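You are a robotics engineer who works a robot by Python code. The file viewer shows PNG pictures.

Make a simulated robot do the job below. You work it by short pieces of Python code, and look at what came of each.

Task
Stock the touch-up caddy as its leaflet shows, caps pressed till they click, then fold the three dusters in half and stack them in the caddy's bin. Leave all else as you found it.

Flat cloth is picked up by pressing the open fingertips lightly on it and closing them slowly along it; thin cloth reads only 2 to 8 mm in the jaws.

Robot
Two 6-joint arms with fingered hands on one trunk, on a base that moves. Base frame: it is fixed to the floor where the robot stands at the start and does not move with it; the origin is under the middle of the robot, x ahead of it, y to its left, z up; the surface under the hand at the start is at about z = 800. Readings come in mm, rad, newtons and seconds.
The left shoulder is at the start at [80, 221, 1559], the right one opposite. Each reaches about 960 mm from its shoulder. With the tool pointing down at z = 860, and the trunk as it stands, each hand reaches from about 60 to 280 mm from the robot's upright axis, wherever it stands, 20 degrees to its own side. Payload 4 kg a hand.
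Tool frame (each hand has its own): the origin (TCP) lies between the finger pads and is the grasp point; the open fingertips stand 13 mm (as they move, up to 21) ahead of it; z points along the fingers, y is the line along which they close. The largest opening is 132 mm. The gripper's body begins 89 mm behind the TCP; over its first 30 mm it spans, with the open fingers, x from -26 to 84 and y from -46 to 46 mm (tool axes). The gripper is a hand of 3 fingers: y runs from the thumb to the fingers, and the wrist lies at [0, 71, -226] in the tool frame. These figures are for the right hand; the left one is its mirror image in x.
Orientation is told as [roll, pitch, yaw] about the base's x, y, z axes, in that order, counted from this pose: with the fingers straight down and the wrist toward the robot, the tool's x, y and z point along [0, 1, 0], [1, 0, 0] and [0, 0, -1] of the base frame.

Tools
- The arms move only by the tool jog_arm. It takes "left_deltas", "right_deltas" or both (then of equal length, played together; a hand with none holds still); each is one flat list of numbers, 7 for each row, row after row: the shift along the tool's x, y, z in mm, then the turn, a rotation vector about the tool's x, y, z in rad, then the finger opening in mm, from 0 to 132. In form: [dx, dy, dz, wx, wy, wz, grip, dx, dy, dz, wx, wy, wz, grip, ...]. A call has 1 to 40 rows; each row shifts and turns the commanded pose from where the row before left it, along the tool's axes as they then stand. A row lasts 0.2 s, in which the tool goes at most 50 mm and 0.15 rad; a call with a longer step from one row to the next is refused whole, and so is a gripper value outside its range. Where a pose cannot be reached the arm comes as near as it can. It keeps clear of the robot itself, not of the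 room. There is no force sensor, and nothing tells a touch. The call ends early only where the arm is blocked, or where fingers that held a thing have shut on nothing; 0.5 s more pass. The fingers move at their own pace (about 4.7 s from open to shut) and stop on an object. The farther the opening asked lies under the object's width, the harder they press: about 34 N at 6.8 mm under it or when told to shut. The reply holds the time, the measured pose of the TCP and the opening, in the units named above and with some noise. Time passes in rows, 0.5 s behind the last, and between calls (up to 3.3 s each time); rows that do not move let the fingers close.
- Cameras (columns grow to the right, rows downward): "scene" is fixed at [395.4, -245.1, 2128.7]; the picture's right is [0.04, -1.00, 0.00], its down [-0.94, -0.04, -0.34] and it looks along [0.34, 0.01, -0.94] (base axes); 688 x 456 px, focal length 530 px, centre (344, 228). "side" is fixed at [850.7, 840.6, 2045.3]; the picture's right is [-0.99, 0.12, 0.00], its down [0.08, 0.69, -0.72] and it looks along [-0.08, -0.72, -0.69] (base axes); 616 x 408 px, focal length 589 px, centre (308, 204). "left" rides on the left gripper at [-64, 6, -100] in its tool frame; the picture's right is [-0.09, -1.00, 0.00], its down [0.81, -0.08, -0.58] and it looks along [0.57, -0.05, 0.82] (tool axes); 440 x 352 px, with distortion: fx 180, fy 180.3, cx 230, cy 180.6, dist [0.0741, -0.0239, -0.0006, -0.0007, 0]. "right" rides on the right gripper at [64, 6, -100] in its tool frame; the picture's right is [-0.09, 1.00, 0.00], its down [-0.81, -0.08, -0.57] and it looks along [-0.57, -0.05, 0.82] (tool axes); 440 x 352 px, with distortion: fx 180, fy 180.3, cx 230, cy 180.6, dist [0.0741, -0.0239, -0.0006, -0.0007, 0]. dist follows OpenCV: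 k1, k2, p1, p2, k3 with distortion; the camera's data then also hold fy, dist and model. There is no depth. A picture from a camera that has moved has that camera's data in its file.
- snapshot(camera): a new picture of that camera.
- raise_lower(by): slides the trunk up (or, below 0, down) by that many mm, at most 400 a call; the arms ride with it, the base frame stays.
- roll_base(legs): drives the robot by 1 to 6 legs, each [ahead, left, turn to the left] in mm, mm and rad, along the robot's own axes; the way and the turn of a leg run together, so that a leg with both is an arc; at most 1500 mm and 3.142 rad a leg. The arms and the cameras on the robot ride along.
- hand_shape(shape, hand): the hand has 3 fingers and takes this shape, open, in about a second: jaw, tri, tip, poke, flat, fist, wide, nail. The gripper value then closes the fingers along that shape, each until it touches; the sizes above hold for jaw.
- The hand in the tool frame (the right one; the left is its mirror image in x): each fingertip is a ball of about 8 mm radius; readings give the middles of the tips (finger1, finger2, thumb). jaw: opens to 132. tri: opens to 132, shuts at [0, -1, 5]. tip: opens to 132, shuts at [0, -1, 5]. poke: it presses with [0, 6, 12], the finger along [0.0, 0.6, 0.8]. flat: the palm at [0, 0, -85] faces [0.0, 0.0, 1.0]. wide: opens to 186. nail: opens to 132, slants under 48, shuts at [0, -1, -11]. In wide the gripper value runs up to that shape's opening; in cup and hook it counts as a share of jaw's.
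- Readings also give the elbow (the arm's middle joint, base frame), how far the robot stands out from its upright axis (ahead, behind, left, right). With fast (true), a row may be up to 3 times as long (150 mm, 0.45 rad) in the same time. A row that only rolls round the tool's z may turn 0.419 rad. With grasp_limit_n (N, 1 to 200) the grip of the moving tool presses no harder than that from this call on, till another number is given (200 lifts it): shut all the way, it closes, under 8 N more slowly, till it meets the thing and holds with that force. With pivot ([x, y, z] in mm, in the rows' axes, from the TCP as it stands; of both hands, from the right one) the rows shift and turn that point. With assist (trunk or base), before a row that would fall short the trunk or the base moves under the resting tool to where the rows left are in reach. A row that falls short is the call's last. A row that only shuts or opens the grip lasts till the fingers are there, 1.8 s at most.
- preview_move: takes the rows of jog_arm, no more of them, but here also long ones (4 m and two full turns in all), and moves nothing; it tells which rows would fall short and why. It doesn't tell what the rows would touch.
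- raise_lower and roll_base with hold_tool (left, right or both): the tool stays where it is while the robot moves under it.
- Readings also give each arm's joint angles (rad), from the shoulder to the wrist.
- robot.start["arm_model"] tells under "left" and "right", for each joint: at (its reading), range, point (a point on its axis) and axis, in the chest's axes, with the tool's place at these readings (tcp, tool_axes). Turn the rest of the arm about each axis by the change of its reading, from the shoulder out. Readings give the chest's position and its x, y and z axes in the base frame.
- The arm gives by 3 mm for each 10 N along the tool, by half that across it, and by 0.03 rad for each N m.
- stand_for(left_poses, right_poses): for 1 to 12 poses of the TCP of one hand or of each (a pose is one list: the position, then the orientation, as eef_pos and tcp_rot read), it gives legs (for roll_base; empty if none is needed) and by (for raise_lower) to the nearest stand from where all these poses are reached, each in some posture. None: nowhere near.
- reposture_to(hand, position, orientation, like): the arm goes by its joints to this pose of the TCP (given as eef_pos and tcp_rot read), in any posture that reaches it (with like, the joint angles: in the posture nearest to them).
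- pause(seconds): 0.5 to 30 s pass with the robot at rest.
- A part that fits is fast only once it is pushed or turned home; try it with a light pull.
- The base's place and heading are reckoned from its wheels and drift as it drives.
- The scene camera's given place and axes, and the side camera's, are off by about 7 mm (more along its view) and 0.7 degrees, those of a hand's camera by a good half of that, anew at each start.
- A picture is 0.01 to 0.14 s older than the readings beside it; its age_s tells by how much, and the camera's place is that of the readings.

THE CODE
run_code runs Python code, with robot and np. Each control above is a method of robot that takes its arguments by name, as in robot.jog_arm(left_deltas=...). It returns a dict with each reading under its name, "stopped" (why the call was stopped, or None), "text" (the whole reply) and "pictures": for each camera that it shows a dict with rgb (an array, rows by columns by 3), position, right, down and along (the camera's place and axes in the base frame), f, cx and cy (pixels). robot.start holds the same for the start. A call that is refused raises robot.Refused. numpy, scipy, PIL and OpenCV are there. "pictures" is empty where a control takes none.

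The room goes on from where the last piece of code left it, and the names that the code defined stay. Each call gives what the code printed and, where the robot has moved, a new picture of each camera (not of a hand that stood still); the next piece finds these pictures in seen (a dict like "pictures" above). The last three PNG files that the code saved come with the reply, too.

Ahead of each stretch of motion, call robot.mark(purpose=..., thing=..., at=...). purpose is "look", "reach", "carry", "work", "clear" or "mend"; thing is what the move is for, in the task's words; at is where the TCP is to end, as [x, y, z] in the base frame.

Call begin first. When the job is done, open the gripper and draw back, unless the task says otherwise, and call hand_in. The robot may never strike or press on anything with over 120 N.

Request:
begin()

```text
The code runs in /workdir/runs/start0.
time: 0.0
left_eef_pos: [600.4, 220.2, 939.2]
left_tcp_rot: [0.0, 0.002, 0.0]
left_gripper_width: 132.0
left_shape: jaw
left_fingertips: [[-11.3, 74.7, 5.4], [11.7, 74.4, 4.5], [-0.5, -74.5, 3.1]]
left_joint angles: [0.0, 0.688, 0.0, 0.618, 0.0, -2.002, 0.0]
left_elbow: [347.0, 221.0, 1293.0]
right_eef_pos: [573.9, -365.7, 939.9]
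right_tcp_rot: [0.0, 0.0, 0.0]
right_gripper_width: 132.0
right_shape: jaw
right_fingertips: [[11.5, 74.2, 4.6], [-12.1, 74.5, 5.1], [0.4, -74.8, 4.0]]
right_joint angles: [0.251, 0.639, 0.0, 0.71, -0.178, -2.021, -0.274]
right_elbow: [326.0, -284.0, 1281.0]
trunk travel left (down, up): [-812.0, 28.0]
robot x, y, heading: [-1.0, -2.3, 0.003]
stands out: [730.0, 290.0, 290.0, 410.0]
chest position: [5.5, -0.6, 1559.0]
chest axes: [[1.0, 0.0, -0.0035], [0.0, 1.0, 0.0004], [0.0035, -0.0004, 1.0]]
at 0 s; pictures: scene, right, left, side
```

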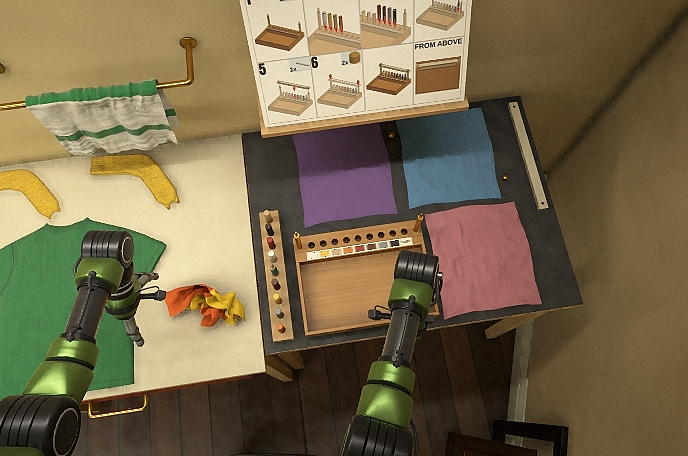

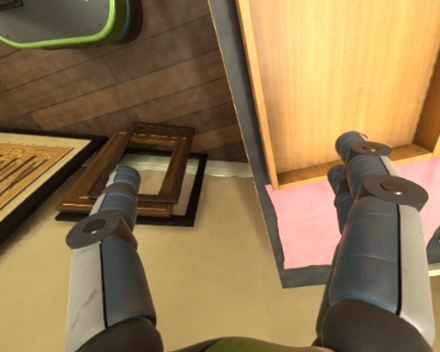

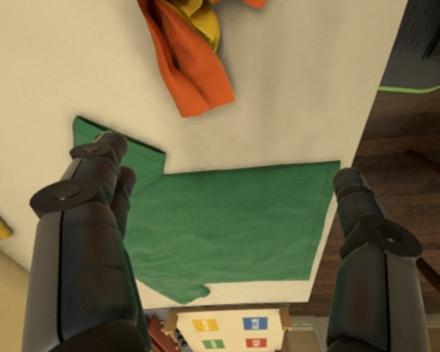

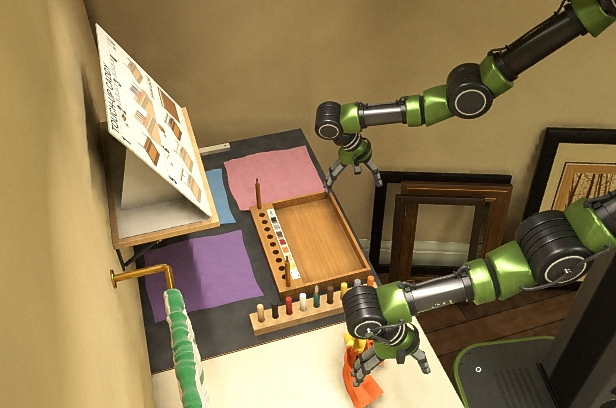

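```python
from PIL import Image
import cv2, json
S=robot.start
print({k:(v if k not in('pictures','text') else None) for k,v in S.items()})
P=S['pictures']
for k,v in P.items():
    print(k,{a:(b if a!='rgb' else b.shape) for a,b in v.items()})
def crop(img,x0,y0,x1,y1,s,name):
    im=Image.fromarray(np.asarray(img).astype(np.uint8)).crop((x0,y0,x1,y1))
    im=im.resize((int((x1-x0)*s),int((y1-y0)*s)),Image.LANCZOS); im.save(name); return im
crop(P['scene']['rgb'],230,0,490,140,5,'a.png')
crop(P['scene']['rgb'],245,190,465,350,6,'b.png')
crop(P['side']['rgb'],80,10,400,350,3.5,'c.png')
```

```text
{'stopped': None, 'text': None, 'time': 0.0, 'left_eef_pos': [600.4, 220.2, 939.2], 'left_tcp_rot': [0.0, 0.002, 0.0], 'left_gripper_width': 132.0, 'left_shape': 'jaw', 'left_fingertips': [[-11.3, 74.7, 5.4], [11.7, 74.4, 4.5], [-0.5, -74.5, 3.1]], 'left_joint angles': [0.0, 0.688, 0.0, 0.618, 0.0, -2.002, 0.0], 'left_elbow': [347.0, 221.0, 1293.0], 'right_eef_pos': [573.9, -365.7, 939.9], 'right_tcp_rot': [0.0, 0.0, 0.0], 'right_gripper_width': 132.0, 'right_shape': 'jaw', 'right_fingertips': [[11.5, 74.2, 4.6], [-12.1, 74.5, 5.1], [0.4, -74.8, 4.0]], 'right_joint angles': [0.251, 0.639, 0.0, 0.71, -0.178, -2.021, -0.274], 'right_elbow': [326.0, -284.0, 1281.0], 'trunk travel left (down, up)': [-812.0, 28.0], 'robot x, y, heading': [-1.0, -2.3, 0.003], 'stands out': [730.0, 290.0, 290.0, 410.0], 'chest position': [5.5, -0.6, 1559.0], 'chest axes': [[1.0, 0.0, -0.0035], [0.0, 1.0, 0.0004], [0.0035, -0.0004, 1.0]], 'pictures': None, 'arm_model': {'left': {'at': [-0.00035, 0.68714, 0.0, 0.61837, 0.0, -2.00172, -0.00052], 'range': [[-1.8675, 1.8675], [-1.15192, 2.16421], [0.0, 0.0], [0.03491, 2.56563], [-2.86234, 2.86234], [-2.00713, 2.00713], [-3.00197, 3.00197]], 'point': [[74.2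, 221.5, 103.9], [74.5, 221.5, 0.3], [146.2, 221.4, -86.4], [342.7, 221.3, -264.5], [438.6, 221.2, -329.5], [663.2, 221.1, -389.7], [618.5, 221.1, -443.6]], 'axis': [[-0.0035, 0.0004, 1.0], [-0.0004, -1.0, 0.0004], [0.0, 0.0, 0.0], [-0.0004, -1.0, 0.0004], [-0.966, 0.0004, 0.2587], [-0.0003, -1.0, 0.0004], [0.6385, 0.0001, 0.7696]], 'slides': [False, False, False, False, False, False, False], 'tcp': [593.8, 221.0, -615.7], 'tool_axes': [[0.0008, 1.0, -0.0008], [1.0, -0.0008, 0.0056], [0.0056, -0.0008, -1.0]]}, 'right': {'at': [0.2522, 0.63809, 0.0, 0.71017, -0.17837, -2.02161, -0.27367], 'range': [[-1.8675, 1.8675], [-1.15192, 2.16421], [0.0, 0.0], [0.03491, 2.56563], [-2.86234, 2.86234], [-2.00713, 2.00713], [-3.00197, 3.00197]], 'point': [[74.2, -220.2, 104.1], [74.5, -220.2, 0.5], [139.7, -237.0, -89.6], [321.3, -283.7, -277.2], [416.8, -308.2, -338.1], [636.6, -364.8, -388.6], [591.9, -364.8, -442.5]], 'axis': [[0.0035, -0.0004, -1.0], [-0.2495, -0.9684, -0.0005], [0.0, 0.0, 0.0], [-0.2495, -0.9684, -0.0005], [0.9452, -0.2434, -0.2174], [-0.2082, -0.9627, 0.1727], [-0.638, -0.0001, -0.77]], 'slides': [False, False, False, False, False, False, False], 'tcp': [567.3, -364.9, -614.7], 'tool_axes': [[0.0002, 1.0, -0.0003], [1.0, -0.0002, 0.0062], [0.0062, -0.0003, -1.0]]}}}
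scene {'position': array([ 395.4, -245.1, 2128.7]), 'right': array([ 0.0409, -0.9992,  0.    ]), 'down': array([-0.9403, -0.0385, -0.3381]), 'along': array([ 0.3379,  0.0138, -0.9411]), 'f': 529.9, 'cx': 344.0, 'cy': 228.0, 'age_s': 0.047, 'rgb': (456, 688, 3)}
right {'position': array([ 580.1, -300.8, 1039. ]), 'right': array([ 9.957e-01, -9.250e-02,  4.000e-04]), 'down': array([-0.0758, -0.8138,  0.5762]), 'along': array([-0.053 , -0.5737, -0.8173]), 'f': 180.0, 'cx': 230.0, 'cy': 180.6, 'fy': 180.3, 'dist': array([ 0.0741, -0.0239, -0.0006, -0.0007,  0.    ]), 'model': 'radial', 'age_s': 0.019, 'rgb': (352, 440, 3)}
left {'position': array([ 605.9,  156.7, 1037.8]), 'right': array([-9.958e-01, -9.220e-02,  2.000e-04]), 'down': array([-0.0754,  0.8158,  0.5734]), 'along': array([-0.0531,  0.571 , -0.8193]), 'f': 180.0, 'cx': 230.0, 'cy': 180.6, 'fy': 180.3, 'dist': array([ 0.0741, -0.0239, -0.0006, -0.0007,  0.    ]), 'model': 'radial', 'age_s': 0.024, 'rgb': (352, 440, 3)}
side {'position': array([ 850.7,  840.6, 2045.3]), 'right': array([-0.9933,  0.1157,  0.    ]), 'down': array([ 0.0802,  0.6886, -0.7207]), 'along': array([-0.0834, -0.7158, -0.6933]), 'f': 589.3, 'cx': 308.0, 'cy': 204.0, 'age_s': 0.022, 'rgb': (408, 616, 3)}
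at 0 s; pictures: a.png, b.png, c.png
```

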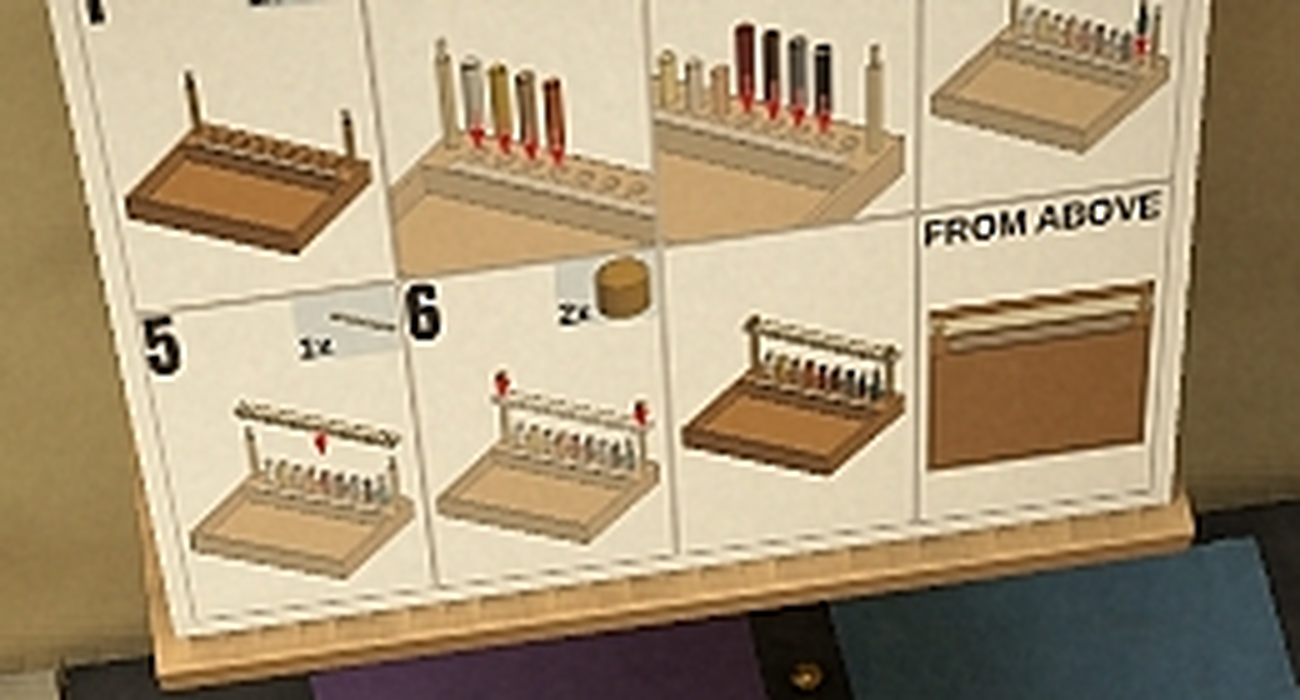

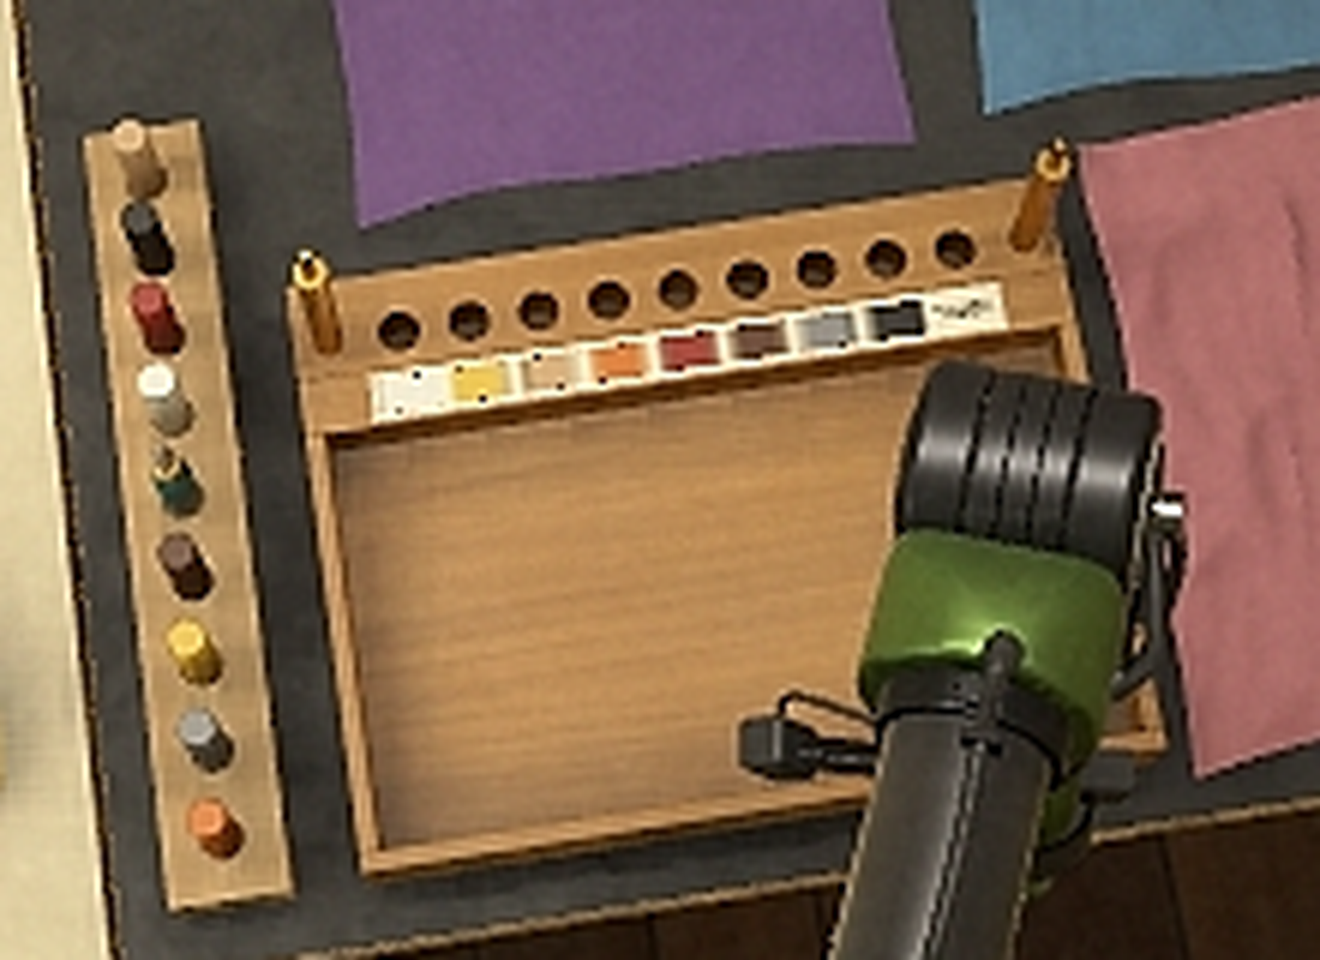

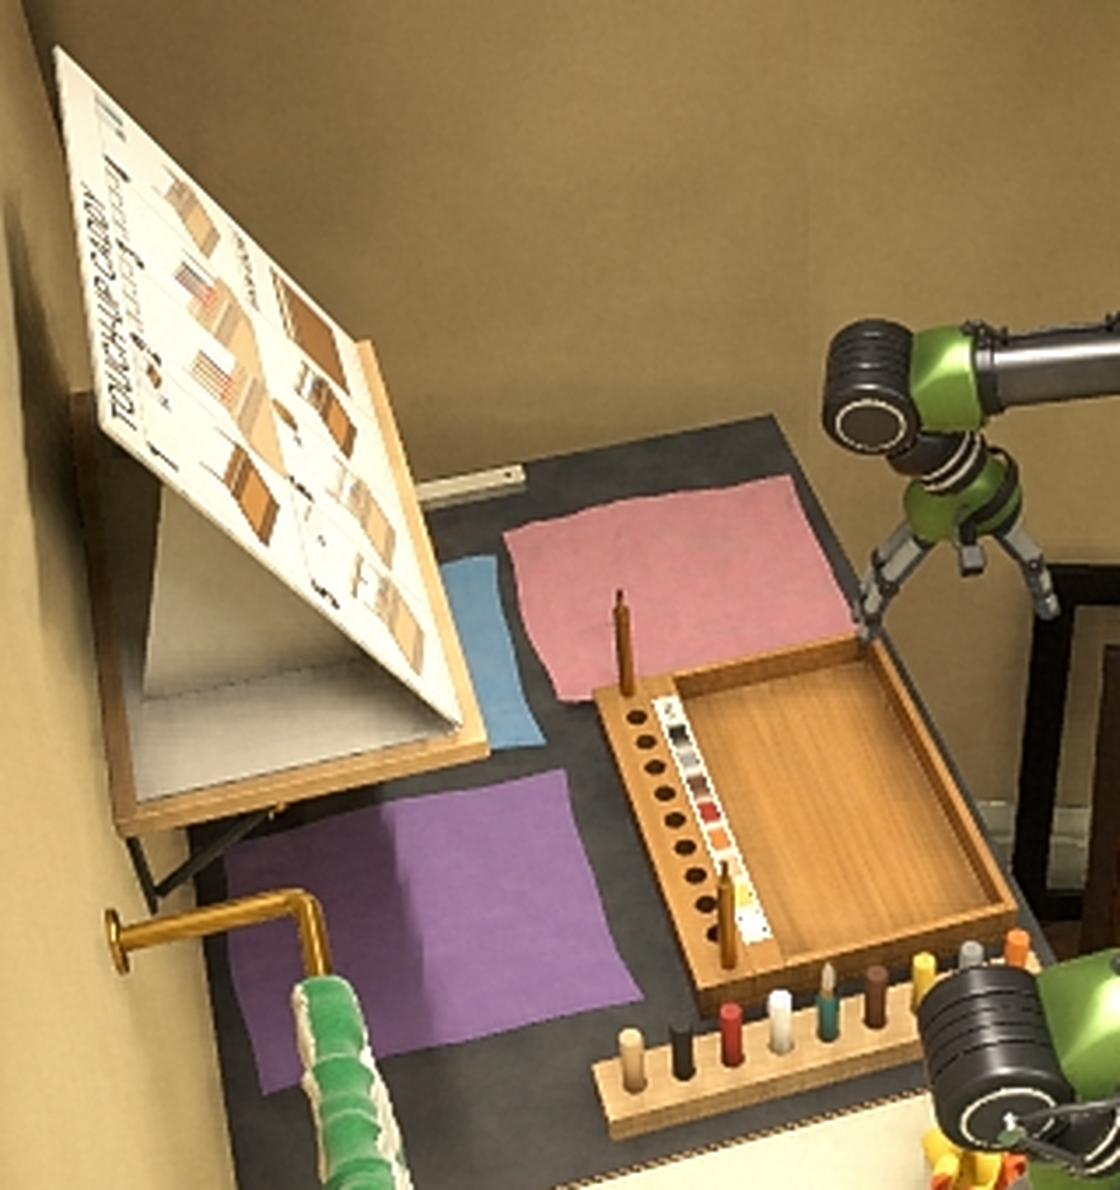

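```python
def snap(cam,n=1):
    ims=[];p=None
    for i in range(n):
        r=robot.snapshot(camera=cam); p=r['pictures'][cam]; ims.append(p['rgb'].astype(float))
    p=dict(p); p['rgb']=np.clip(np.mean(ims,0),0,255).astype(np.uint8); p['ims']=ims
    return p
sc0=snap('scene',8); sd0=snap('side',8)
print([np.abs(sc0['ims'][i]-sc0['ims'][0]).mean() for i in range(8)])
def crop(img,x0,y0,x1,y1,s,name,grid=0):
    img=np.asarray(img).astype(np.uint8)
    M=np.array([[s,0,-(x0)*s+ (s-1)/2],[0,s,-(y0)*s+(s-1)/2]],float)
    im=cv2.warpAffine(img,M,(int((x1-x0)*s),int((y1-y0)*s)),flags=cv2.INTER_CUBIC)
    if grid:
        for x in range(int(np.ceil(x0/grid)*grid),x1,grid):
            X=int((x-x0)*s+(s-1)/2); cv2.line(im,(X,0),(X,8),(0,255,255),1); cv2.putText(im,str(x),(X+2,20),0,0.4,(0,255,255),1)
        for y in range(int(np.ceil(y0/grid)*grid),y1,grid):
            Y=int((y-y0)*s+(s-1)/2); cv2.line(im,(0,Y),(8,Y),(0,255,255),1); cv2.putText(im,str(y),(10,Y+4),0,0.4,(0,255,255),1)
    Image.fromarray(im).save(name); return im
crop(sc0['rgb'],240,0,480,130,6,'a.png',20)
crop(sc0['rgb'],370,85,600,330,5,'b.png',20)
# rectify leaflet from the side view
src=np.float32([[96,24],[109,133],[212,217],[183,110]])
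dst=np.float32([[1200,0],[0,0],[0,900],[1200,900]])
H=cv2.getPerspectiveTransform(src,dst)
Image.fromarray(cv2.warpPerspective(sd0['rgb'],H,(1200,900),flags=cv2.INTER_CUBIC)).save('c.png')
```

```text
[np.float64(0.0), np.float64(1.8964633907928736), np.float64(1.8960118319053447), np.float64(1.8980815653474772), np.float64(1.8996338654290765), np.float64(1.8959576448388413), np.float64(1.8935372892016864), np.float64(1.8990548075615394)]
at 0 s; pictures: a.png, b.png, c.png
```

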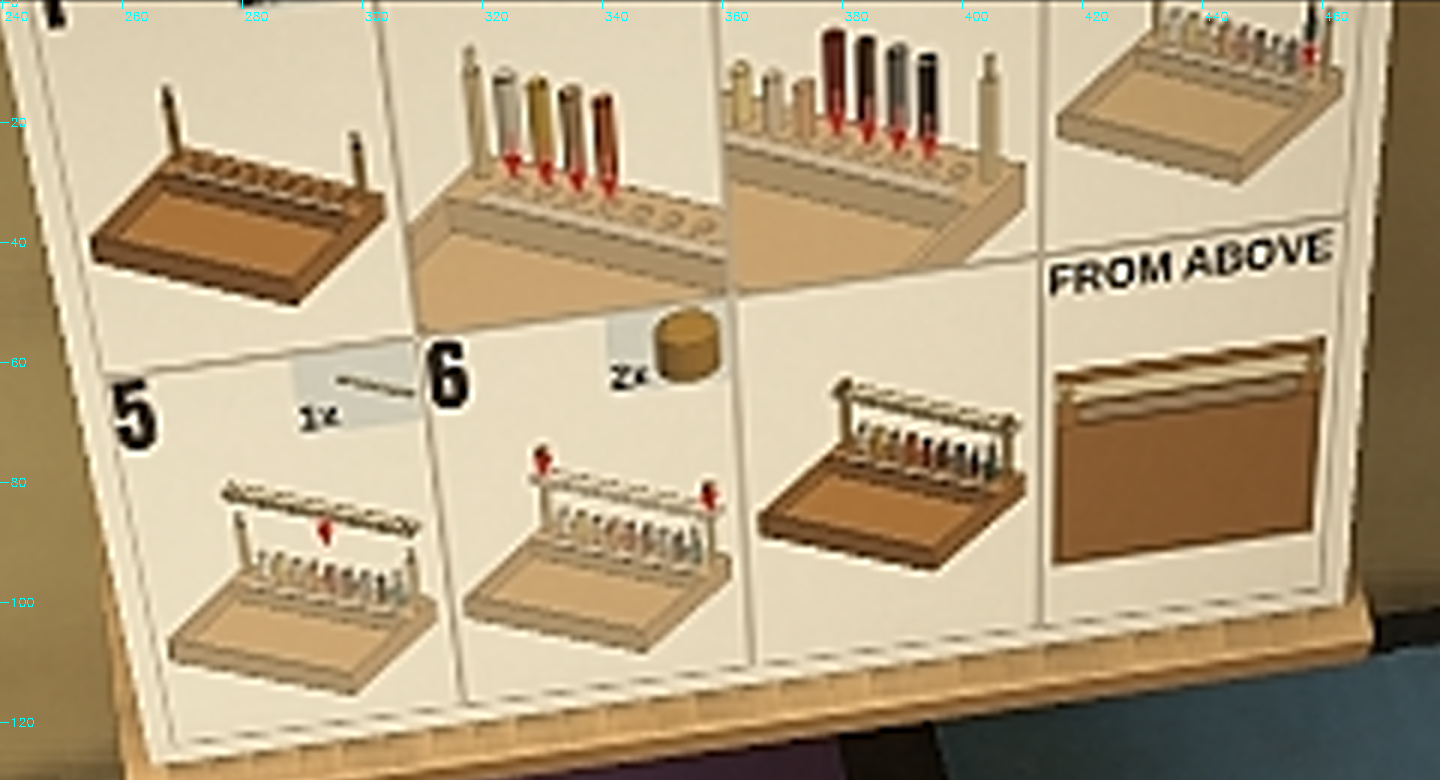

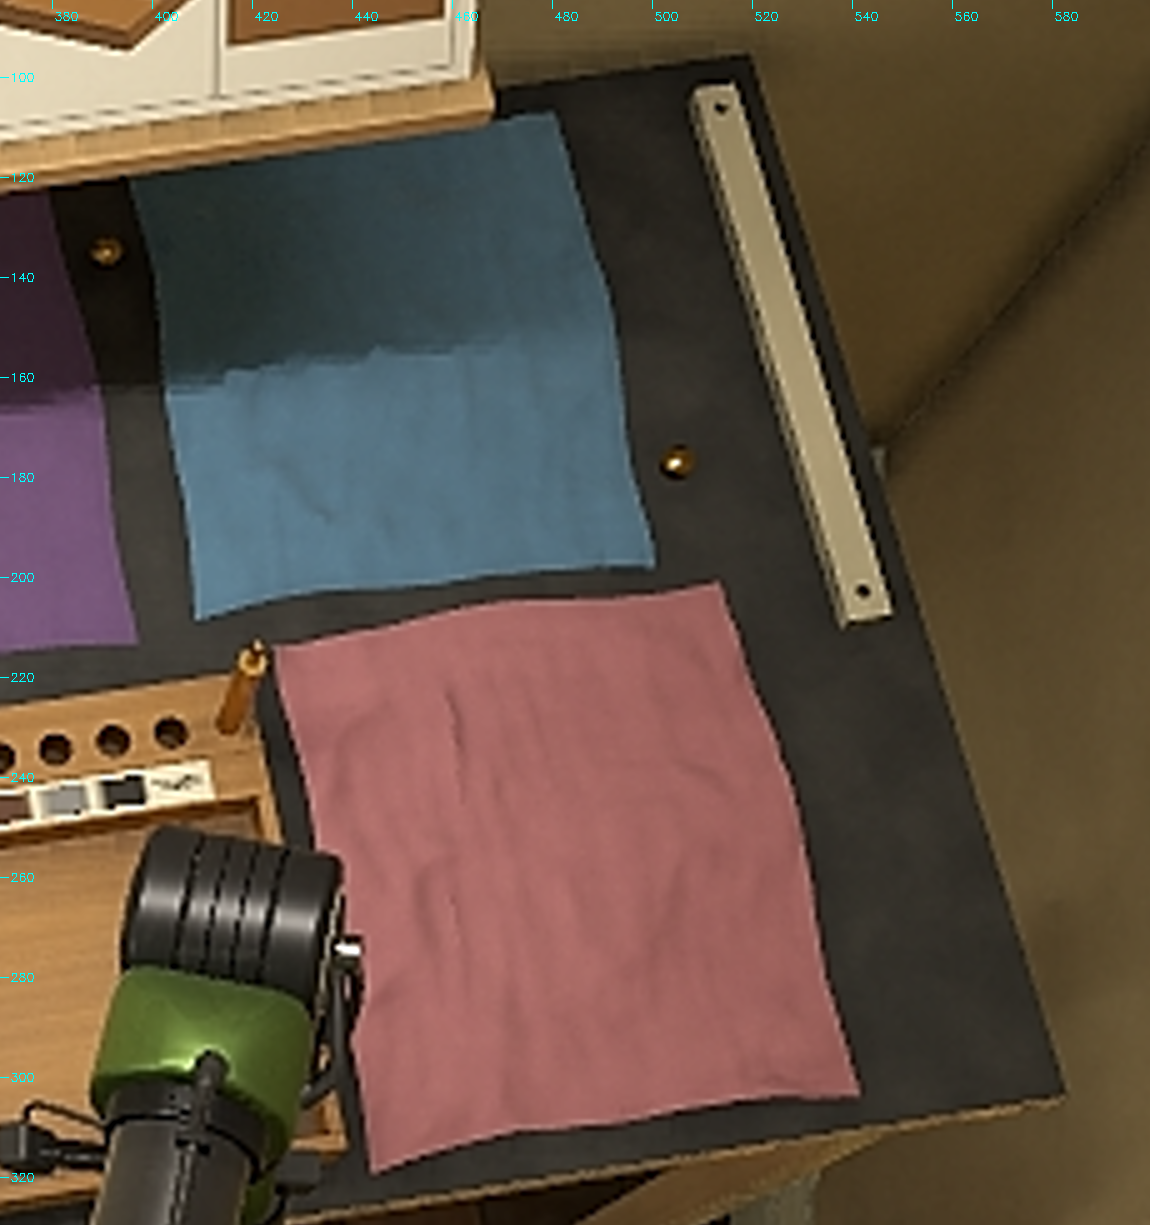

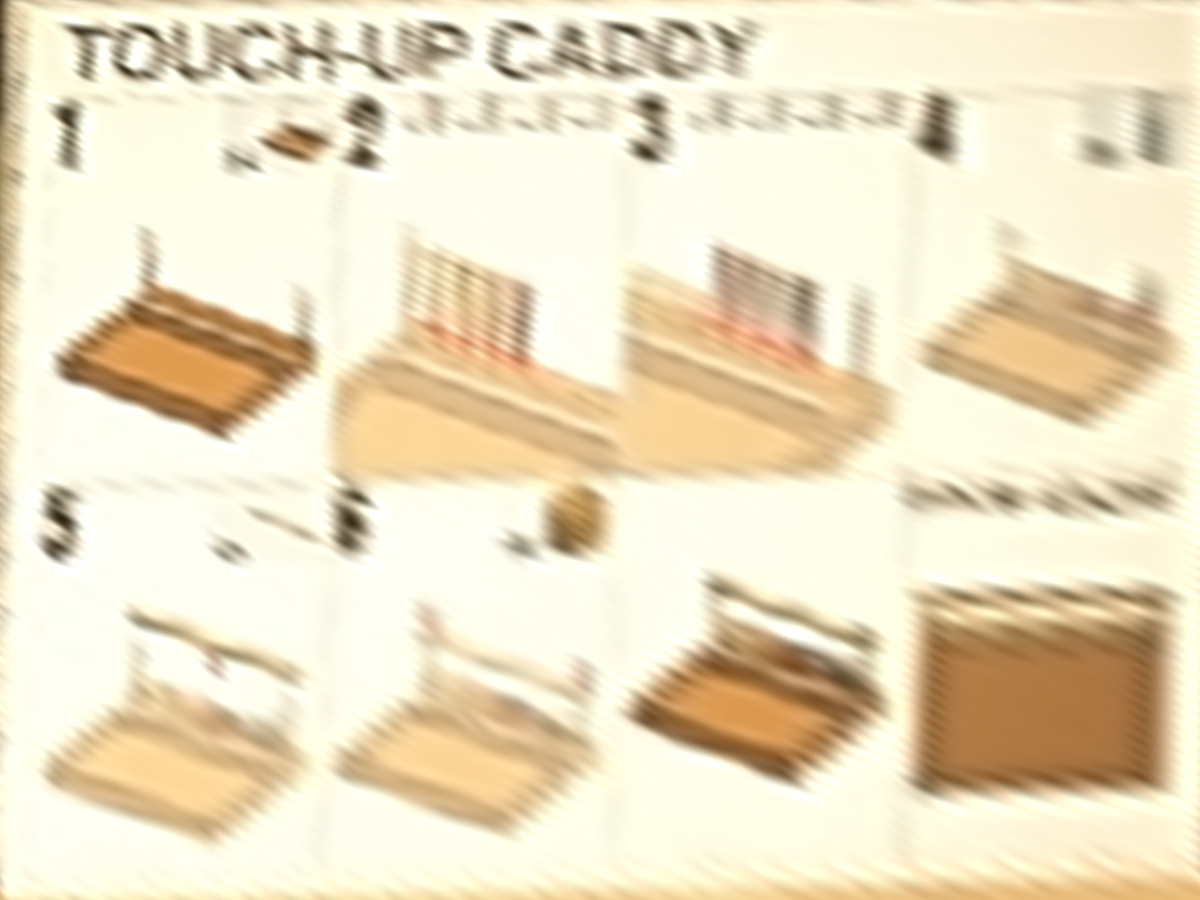

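```python
crop(sc0['rgb'],250,200,350,345,8,'a.png',10)
crop(sd0['rgb'],240,165,385,340,7,'b.png',10)
crop(sc0['rgb'],330,200,450,280,10,'c.png',10)
```

```text
at 0 s; pictures: a.png, b.png, c.png
```

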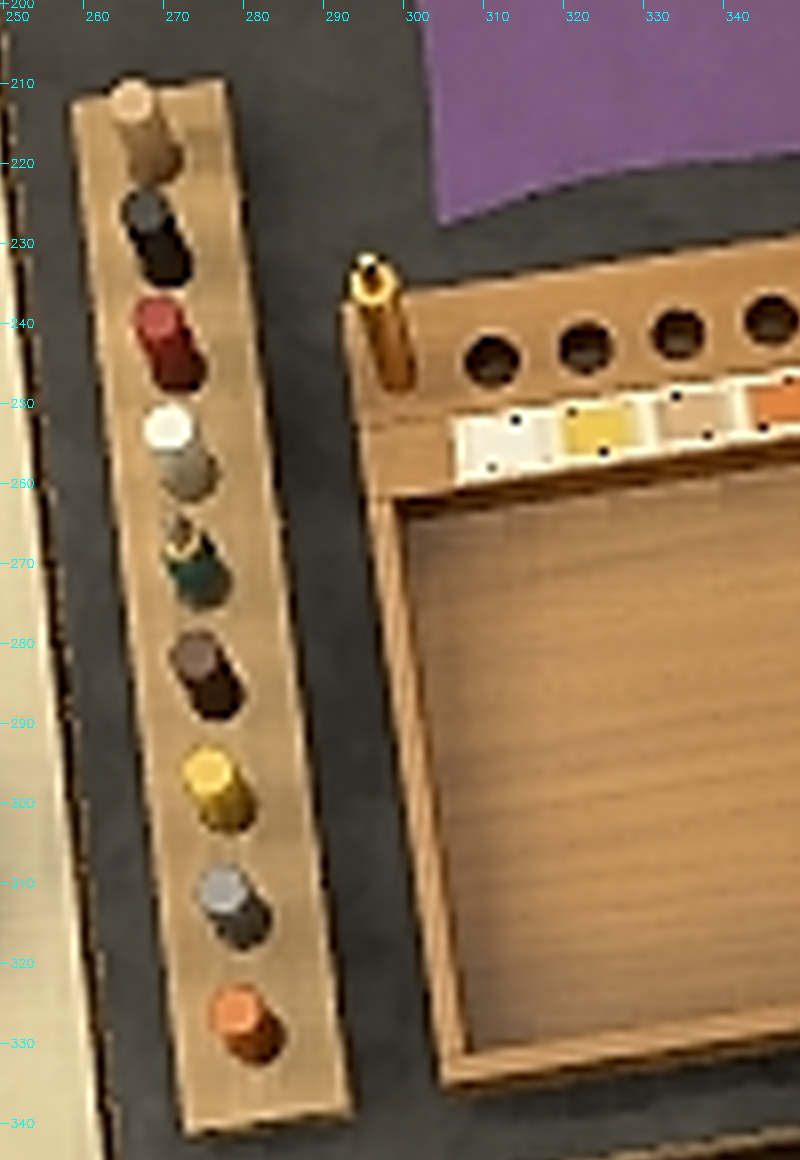

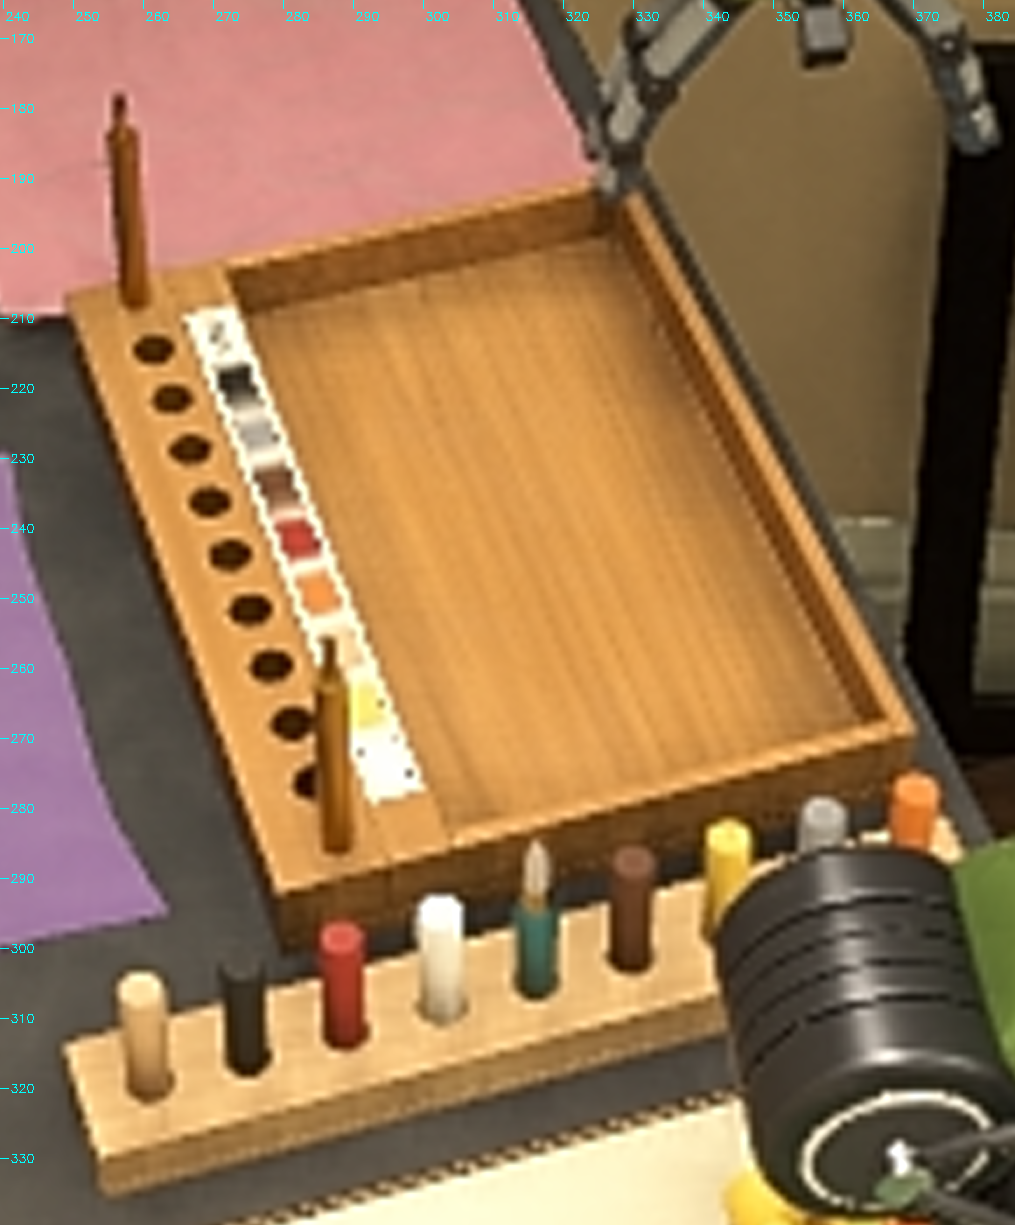

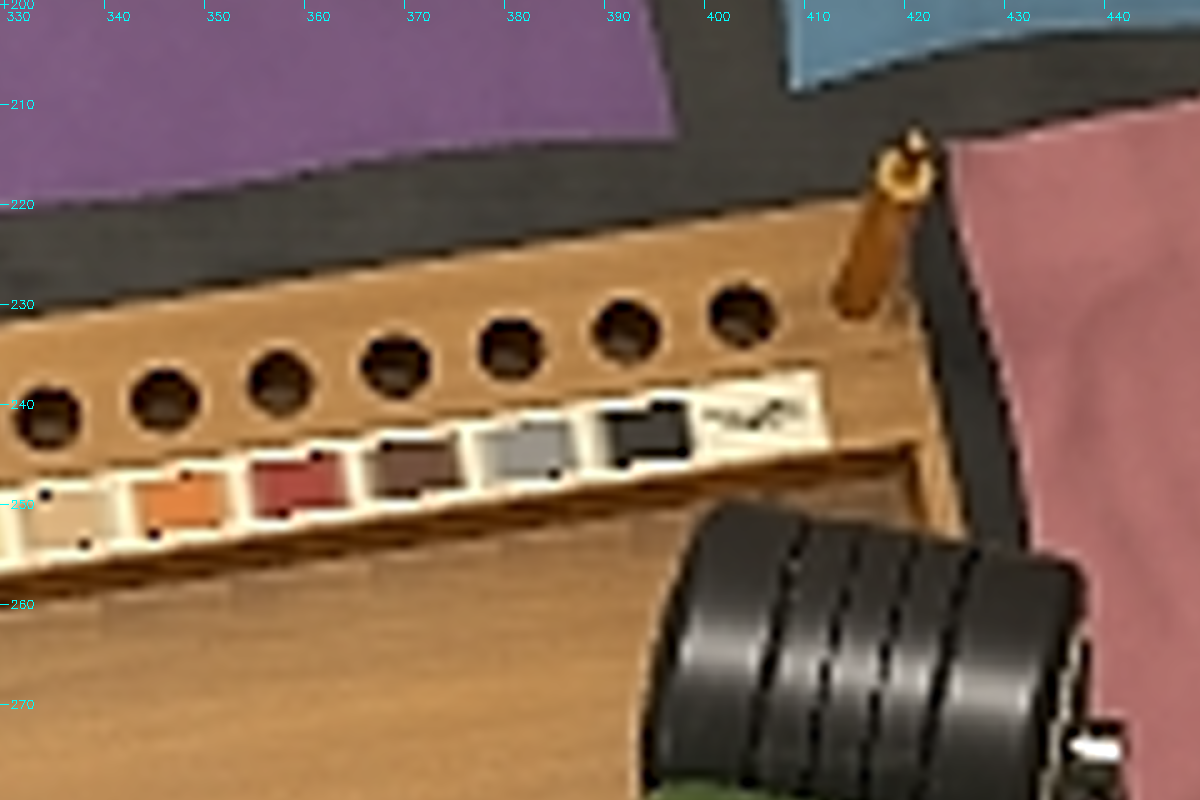

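```python
from scipy.spatial.transform import Rotation as Rot
from scipy.optimize import least_squares
np.set_printoptions(precision=2,suppress=True,linewidth=160)
def Rc(p): return np.array([p['right'],p['down'],p['along']],float).T
def KD(p):
    K=np.array([[p['f'],0,p['cx']],[0,p.get('fy',p['f']),p['cy']],[0,0,1.]])
    return K,np.array(p.get('dist',np.zeros(5)),float)
def ray(p,uv):
    K,D=KD(p)
    n=cv2.undistortPointsIter(np.array([[uv]],float),K,D,None,None,(3,50,1e-10))[0,0]
    d=Rc(p)@np.array([n[0],n[1],1.]); return np.array(p['position'],float),d/np.linalg.norm(d)
def proj(p,X):
    X=np.atleast_2d(np.array(X,float)); K,D=KD(p)
    c=(X-np.array(p['position']))@Rc(p)
    x=c[:,0]/c[:,2];y=c[:,1]/c[:,2];r2=x*x+y*y
    k=1+D[0]*r2+D[1]*r2**2+D[4]*r2**3
    xd=x*k+2*D[2]*x*y+D[3]*(r2+2*x*x); yd=y*k+D[2]*(r2+2*y*y)+2*D[3]*x*y
    o=np.c_[K[0,0]*xd+K[0,2],K[1,1]*yd+K[1,2]]
    return o[0] if len(o)==1 else o
def onz(p,uv,z):
    o,d=ray(p,uv); return o+d*(z-o[2])/d[2]
def tri(obs):
    A=np.zeros((3,3));b=np.zeros(3);rs=[]
    for p,uv in obs:
        o,d=ray(p,uv);M=np.eye(3)-np.outer(d,d);A+=M;b+=M@o;rs.append((o,M))
    X=np.linalg.solve(A,b); return X,[round(float(np.linalg.norm(M@(X-o))),1) for o,M in rs]
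def un(x,y,x0,y0,s): return ((x-(s-1)/2)/s+x0,(y-(s-1)/2)/s+y0)
A=lambda x,y:un(x,y,250,200,8); B=lambda x,y:un(x,y,240,165,7); C=lambda x,y:un(x,y,330,200,10)
pts={'tan':(A(133,100),B(142,985)),'black':(A(145,209),B(242,962)),'red':(A(157,315),B(342,936)),'white':(A(169,427),B(440,910)),
'brush':(A(178,523),B(536,843)),'brown':(A(195,652),B(633,860)),'yellow':(A(208,768),B(729,835)),'grey':(A(222,888),B(822,812)),'orange':(A(236,1008),B(915,788)),
'h1':(A(492,361),B(313,781)),'h2':(A(586,348),B(292,722)),'h3':(A(678,334),B(271,665)),'h4':(C(165,399),B(250,609)),'h5':(C(280,383),B(230,554)),'h6':(C(396,366),B(209,501)),'h7':(C(511,349),B(190,449)),'h8':(C(626,332),B(171,398)),'h9':(C(742,315),B(153,349)),
'pinL':(A(367,262),B(329,641)),'shL':(A(374,283),B(331,683)),'pinR':(C(915,140),B(119,97)),'shR':(C(906,173),B(121,132)),
'cadFL':(A(442,1087),B(916,733)),'cadBL':(A(341,303),B(277,893)),'rackBL':(A(71,104),B(101,1160)),'rackBR':(A(225,79),B(62,1047))}
W0={}
for k,(a,b) in pts.items():
    X,e=tri([(sc0,a),(sd0,b)]); W0[k]=X; print(k,X,e)
D=lambda x,y:un(x,y,370,85,5)
for k,uv in {'cap1':D(106,250),'cap2':D(677,462),'barh1':D(721,107),'barh2':D(863,591),'tabBR':D(750,55),'tabFR':D(1066,1098)}.items(): print(k,onz(sc0,uv,808),onz(sc0,uv,800))
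```

```text
tan [872.18 -26.76 881.78] [5.7, 5.7]
black [836.82 -33.59 879.99] [5.3, 5.3]
red [801.58 -40.39 880.55] [5.6, 5.6]
white [765.97 -47.39 880.5 ] [5.2, 5.2]
brush [730.44 -56.21 901.41] [4.6, 4.6]
brown [695.54 -61.35 880.43] [5.3, 5.3]
yellow [660.06 -68.25 880.73] [5.4, 5.4]
grey [624.76 -75.37 879.56] [5.1, 5.1]
orange [589.53 -82.37 879.48] [5.1, 5.1]
h1 [ 803.65 -142.25  841.63] [5.3, 5.3]
h2 [ 809.15 -171.9   841.48] [5.5, 5.5]
h3 [ 814.87 -201.    841.74] [5.6, 5.6]
h4 [ 820.88 -230.68  841.71] [5.8, 5.8]
h5 [ 826.4  -259.99  842.08] [5.7, 5.7]
h6 [ 832.48 -289.62  841.77] [5.5, 5.5]
h7 [ 838.15 -318.97  842.03] [5.5, 5.5]
h8 [ 843.92 -348.4   842.3 ] [5.5, 5.5]
h9 [ 849.7  -378.11  841.99] [5.7, 5.7]
pinL [ 797.06 -112.68  953.64] [4.9, 4.9]
shL [ 797.51 -112.57  931.64] [5.5, 5.5]
pinR [ 854.97 -407.14  956.  ] [5.4, 5.4]
shR [ 854.81 -407.92  936.14] [4.8, 4.8]
cadFL [ 574.82 -141.02  838.41] [5.3, 5.3]
cadBL [821.34 -92.55 840.62] [5.5, 5.5]
rackBL [891.82   3.65 824.36] [6.0, 6.0]
rackBR [903.19 -46.34 823.5 ] [5.9, 5.9]
cap1 [1155.38 -346.47  808.  ] [1159.98 -347.09  800.  ]
cap2 [1036.19 -660.95  808.  ] [1040.07 -663.47  800.  ]
barh1 [1263.61 -700.27  808.  ] [1268.87 -703.03  800.  ]
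barh2 [ 963.52 -756.38  808.  ] [ 966.96 -759.48  800.  ]
tabBR [1299.48 -719.49  808.  ] [1304.95 -722.37  800.  ]
tabFR [ 690.46 -834.95  808.  ] [ 692.25 -838.52  800.  ]
at 0 s; pictures: none, as the robot has not moved
```

```python
crop(sd0['rgb'],95,100,335,380,4.5,'a.png',20)
crop(sc0['rgb'],230,80,600,400,3.5,'b.png',20)
crop(S['pictures']['right']['rgb'],0,0,440,352,2.5,'c.png',40)
```

```text
at 0 s; pictures: a.png, b.png, c.png
```

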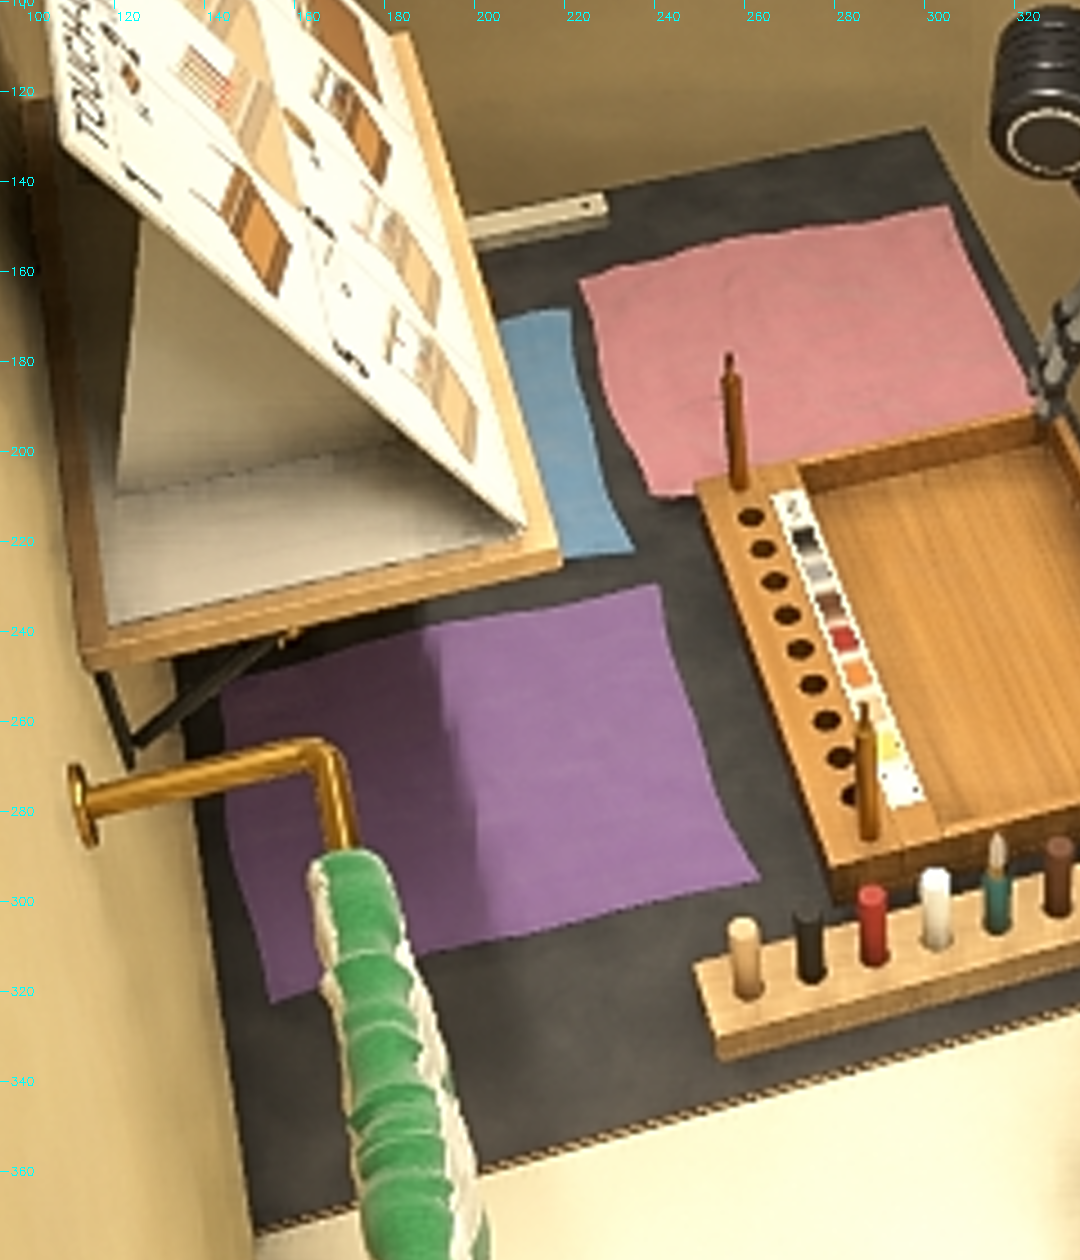

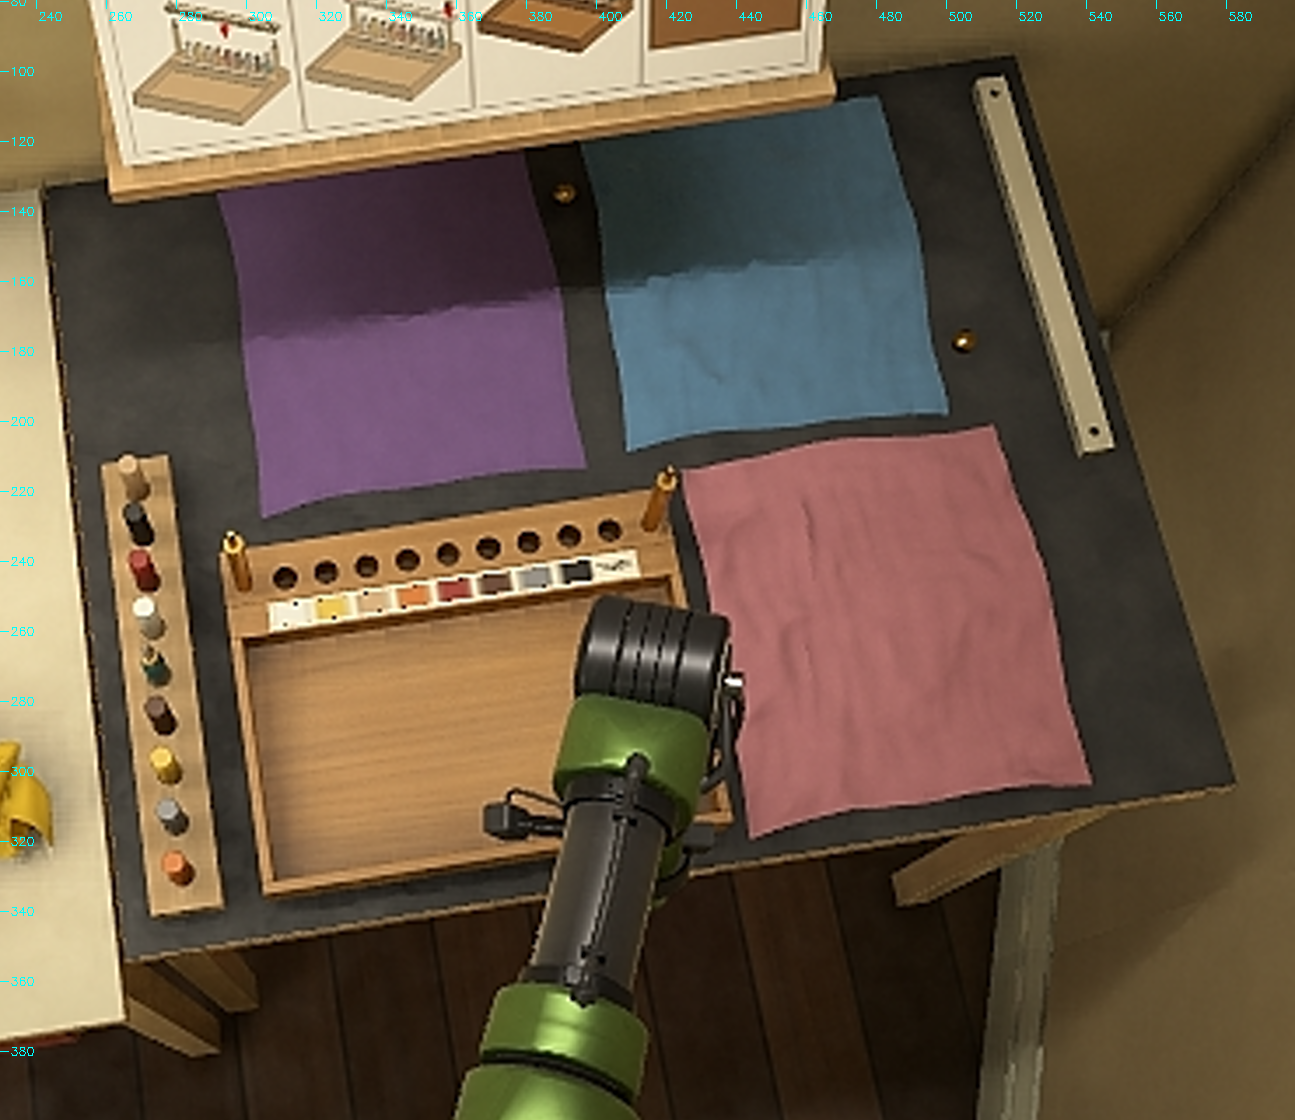

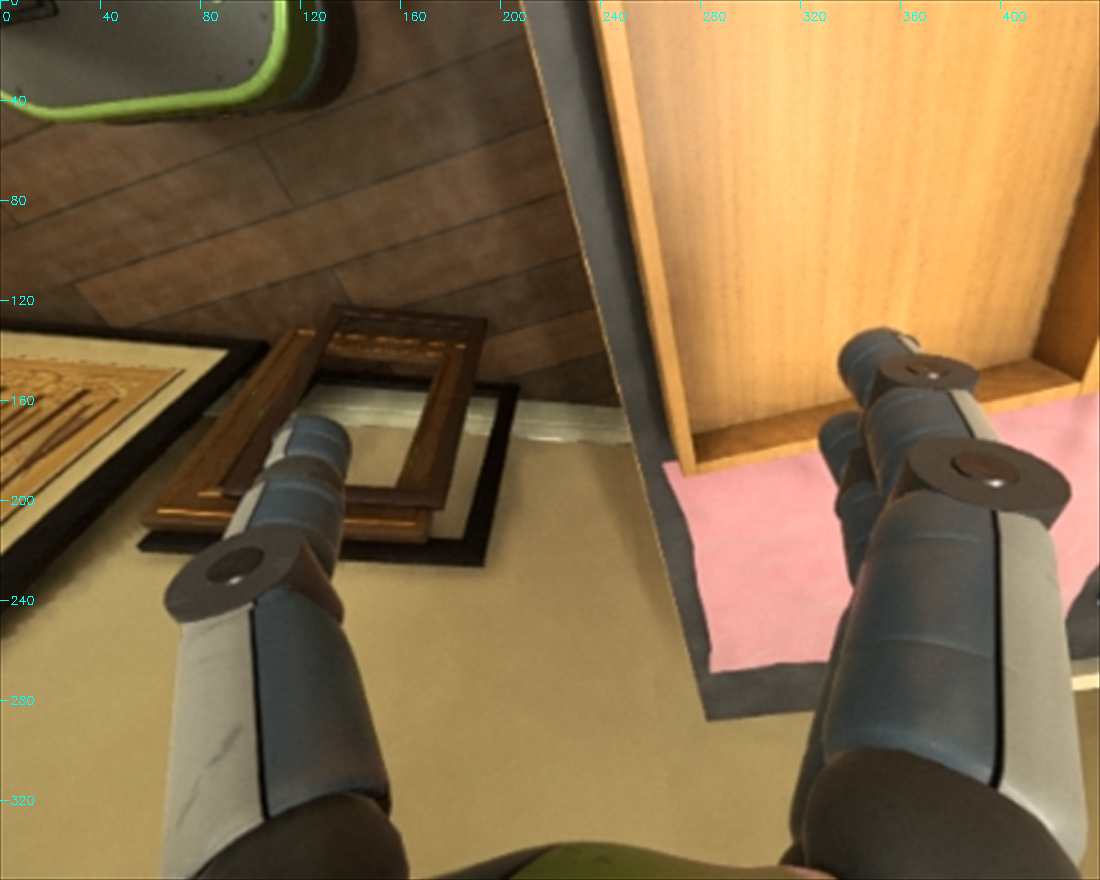

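```python
E=lambda x,y:un(x,y,95,100,4.5); F=lambda x,y:un(x,y,230,80,3.5)
pts2={'shelfFLtop':(F(108,193),E(560,548)),'shelfFRtop':(F(835,88),E(408,32)),'leafBL':(F(125,165),E(526,525)),
'tabFR':(F(1236,783),E(926,126)),'tabBL':(F(45,186),E(254,1232)),
'purFL':(F(262,517),E(761,880)),'purFR':(F(586,466),E(659,584)),'bluFL':(F(627,452),E(635,552)),'bluFR':(F(948,413),E(570,309)),
'pinkBR':(F(995,425),E(579,280)),'pinkFR':(F(1092,785),E(948,206)),'pinkBL':(F(682,469),E(651,494)),'barh2':(F(1094,431),E(585,205)),'cap1':(F(564,193),E(290,634))}
for k,(a,b) in pts2.items():
    X,e=tri([(sc0,a),(sd0,b)]); W0[k]=X; print(k,X,e)
for k,uv in {'purBL':E(272,1002),'purBR':E(220,677),'tabBLs':E(254,1232),'tabB':E(173,662)}.items(): print(k,onz(sd0,uv,801))
for k,uv in {'bluBR':F(879,97),'pinkFL':F(750,838),'tabFL':F(128,960),'tabBR':F(1015,57)}.items(): print(k,onz(sc0,uv,801))
print('shelf back', onz(sd0,E(84,652),W0['shelfFLtop'][2]))
import inspect
print([m for m in dir(robot) if not m.startswith('_')])
for m in ['jog_arm','preview_move','roll_base','raise_lower','hand_shape','stand_for','reposture_to','mark']:
    try: print(m,inspect.signature(getattr(robot,m)), getattr(robot,m).__doc__)
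    except Exception as e: print(m,e)
```

```text
shelfFLtop [ 939.32  -48.08 1157.11] [3.4, 3.4]
shelfFRtop [1025.03 -480.29 1160.48] [5.2, 5.2]
leafBL [ 954.35  -57.87 1164.43] [3.4, 3.4]
tabFR [ 687.99 -834.22  803.31] [6.0, 6.0]
tabBL [1140.47   77.02  799.58] [7.7, 7.7]
purFL [ 862.47 -118.18  801.87] [6.9, 6.9]
purFR [ 913.37 -363.61  803.12] [7.1, 7.1]
bluFL [ 927.46 -395.43  801.74] [6.4, 6.4]
bluFR [ 967.22 -642.02  807.03] [7.1, 7.1]
pinkBR [ 960.59 -679.01  802.84] [6.9, 6.9]
pinkFR [ 682.23 -729.95  804.78] [5.7, 5.7]
pinkBL [ 913.08 -436.83  811.9 ] [4.5, 4.5]
barh2 [ 953.5  -750.08  815.95] [6.5, 6.5]
cap1 [1147.25 -343.89  806.97] [7.4, 7.4]
purBL [1133.57  -61.67  801.  ]
purBR [1182.92 -311.83  801.  ]
tabBLs [1132.86   82.4   801.  ]
tabB [1213.36 -328.06  801.  ]
bluBR [1259.72 -606.73  801.  ]
pinkFL [ 639.9  -485.93  801.  ]
tabFL [536.35 -48.4  801.  ]
tabBR [1303.15 -722.05  801.  ]
shelf back [1150.01   -4.4  1157.11]
['Refused', 'start']
jog_arm (**given) None
preview_move (**given) None
roll_base (**given) None
raise_lower (**given) None
hand_shape (**given) None
stand_for (**given) None
reposture_to (**given) None
mark (**given) None
at 0 s; pictures: none, as the robot has not moved
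```

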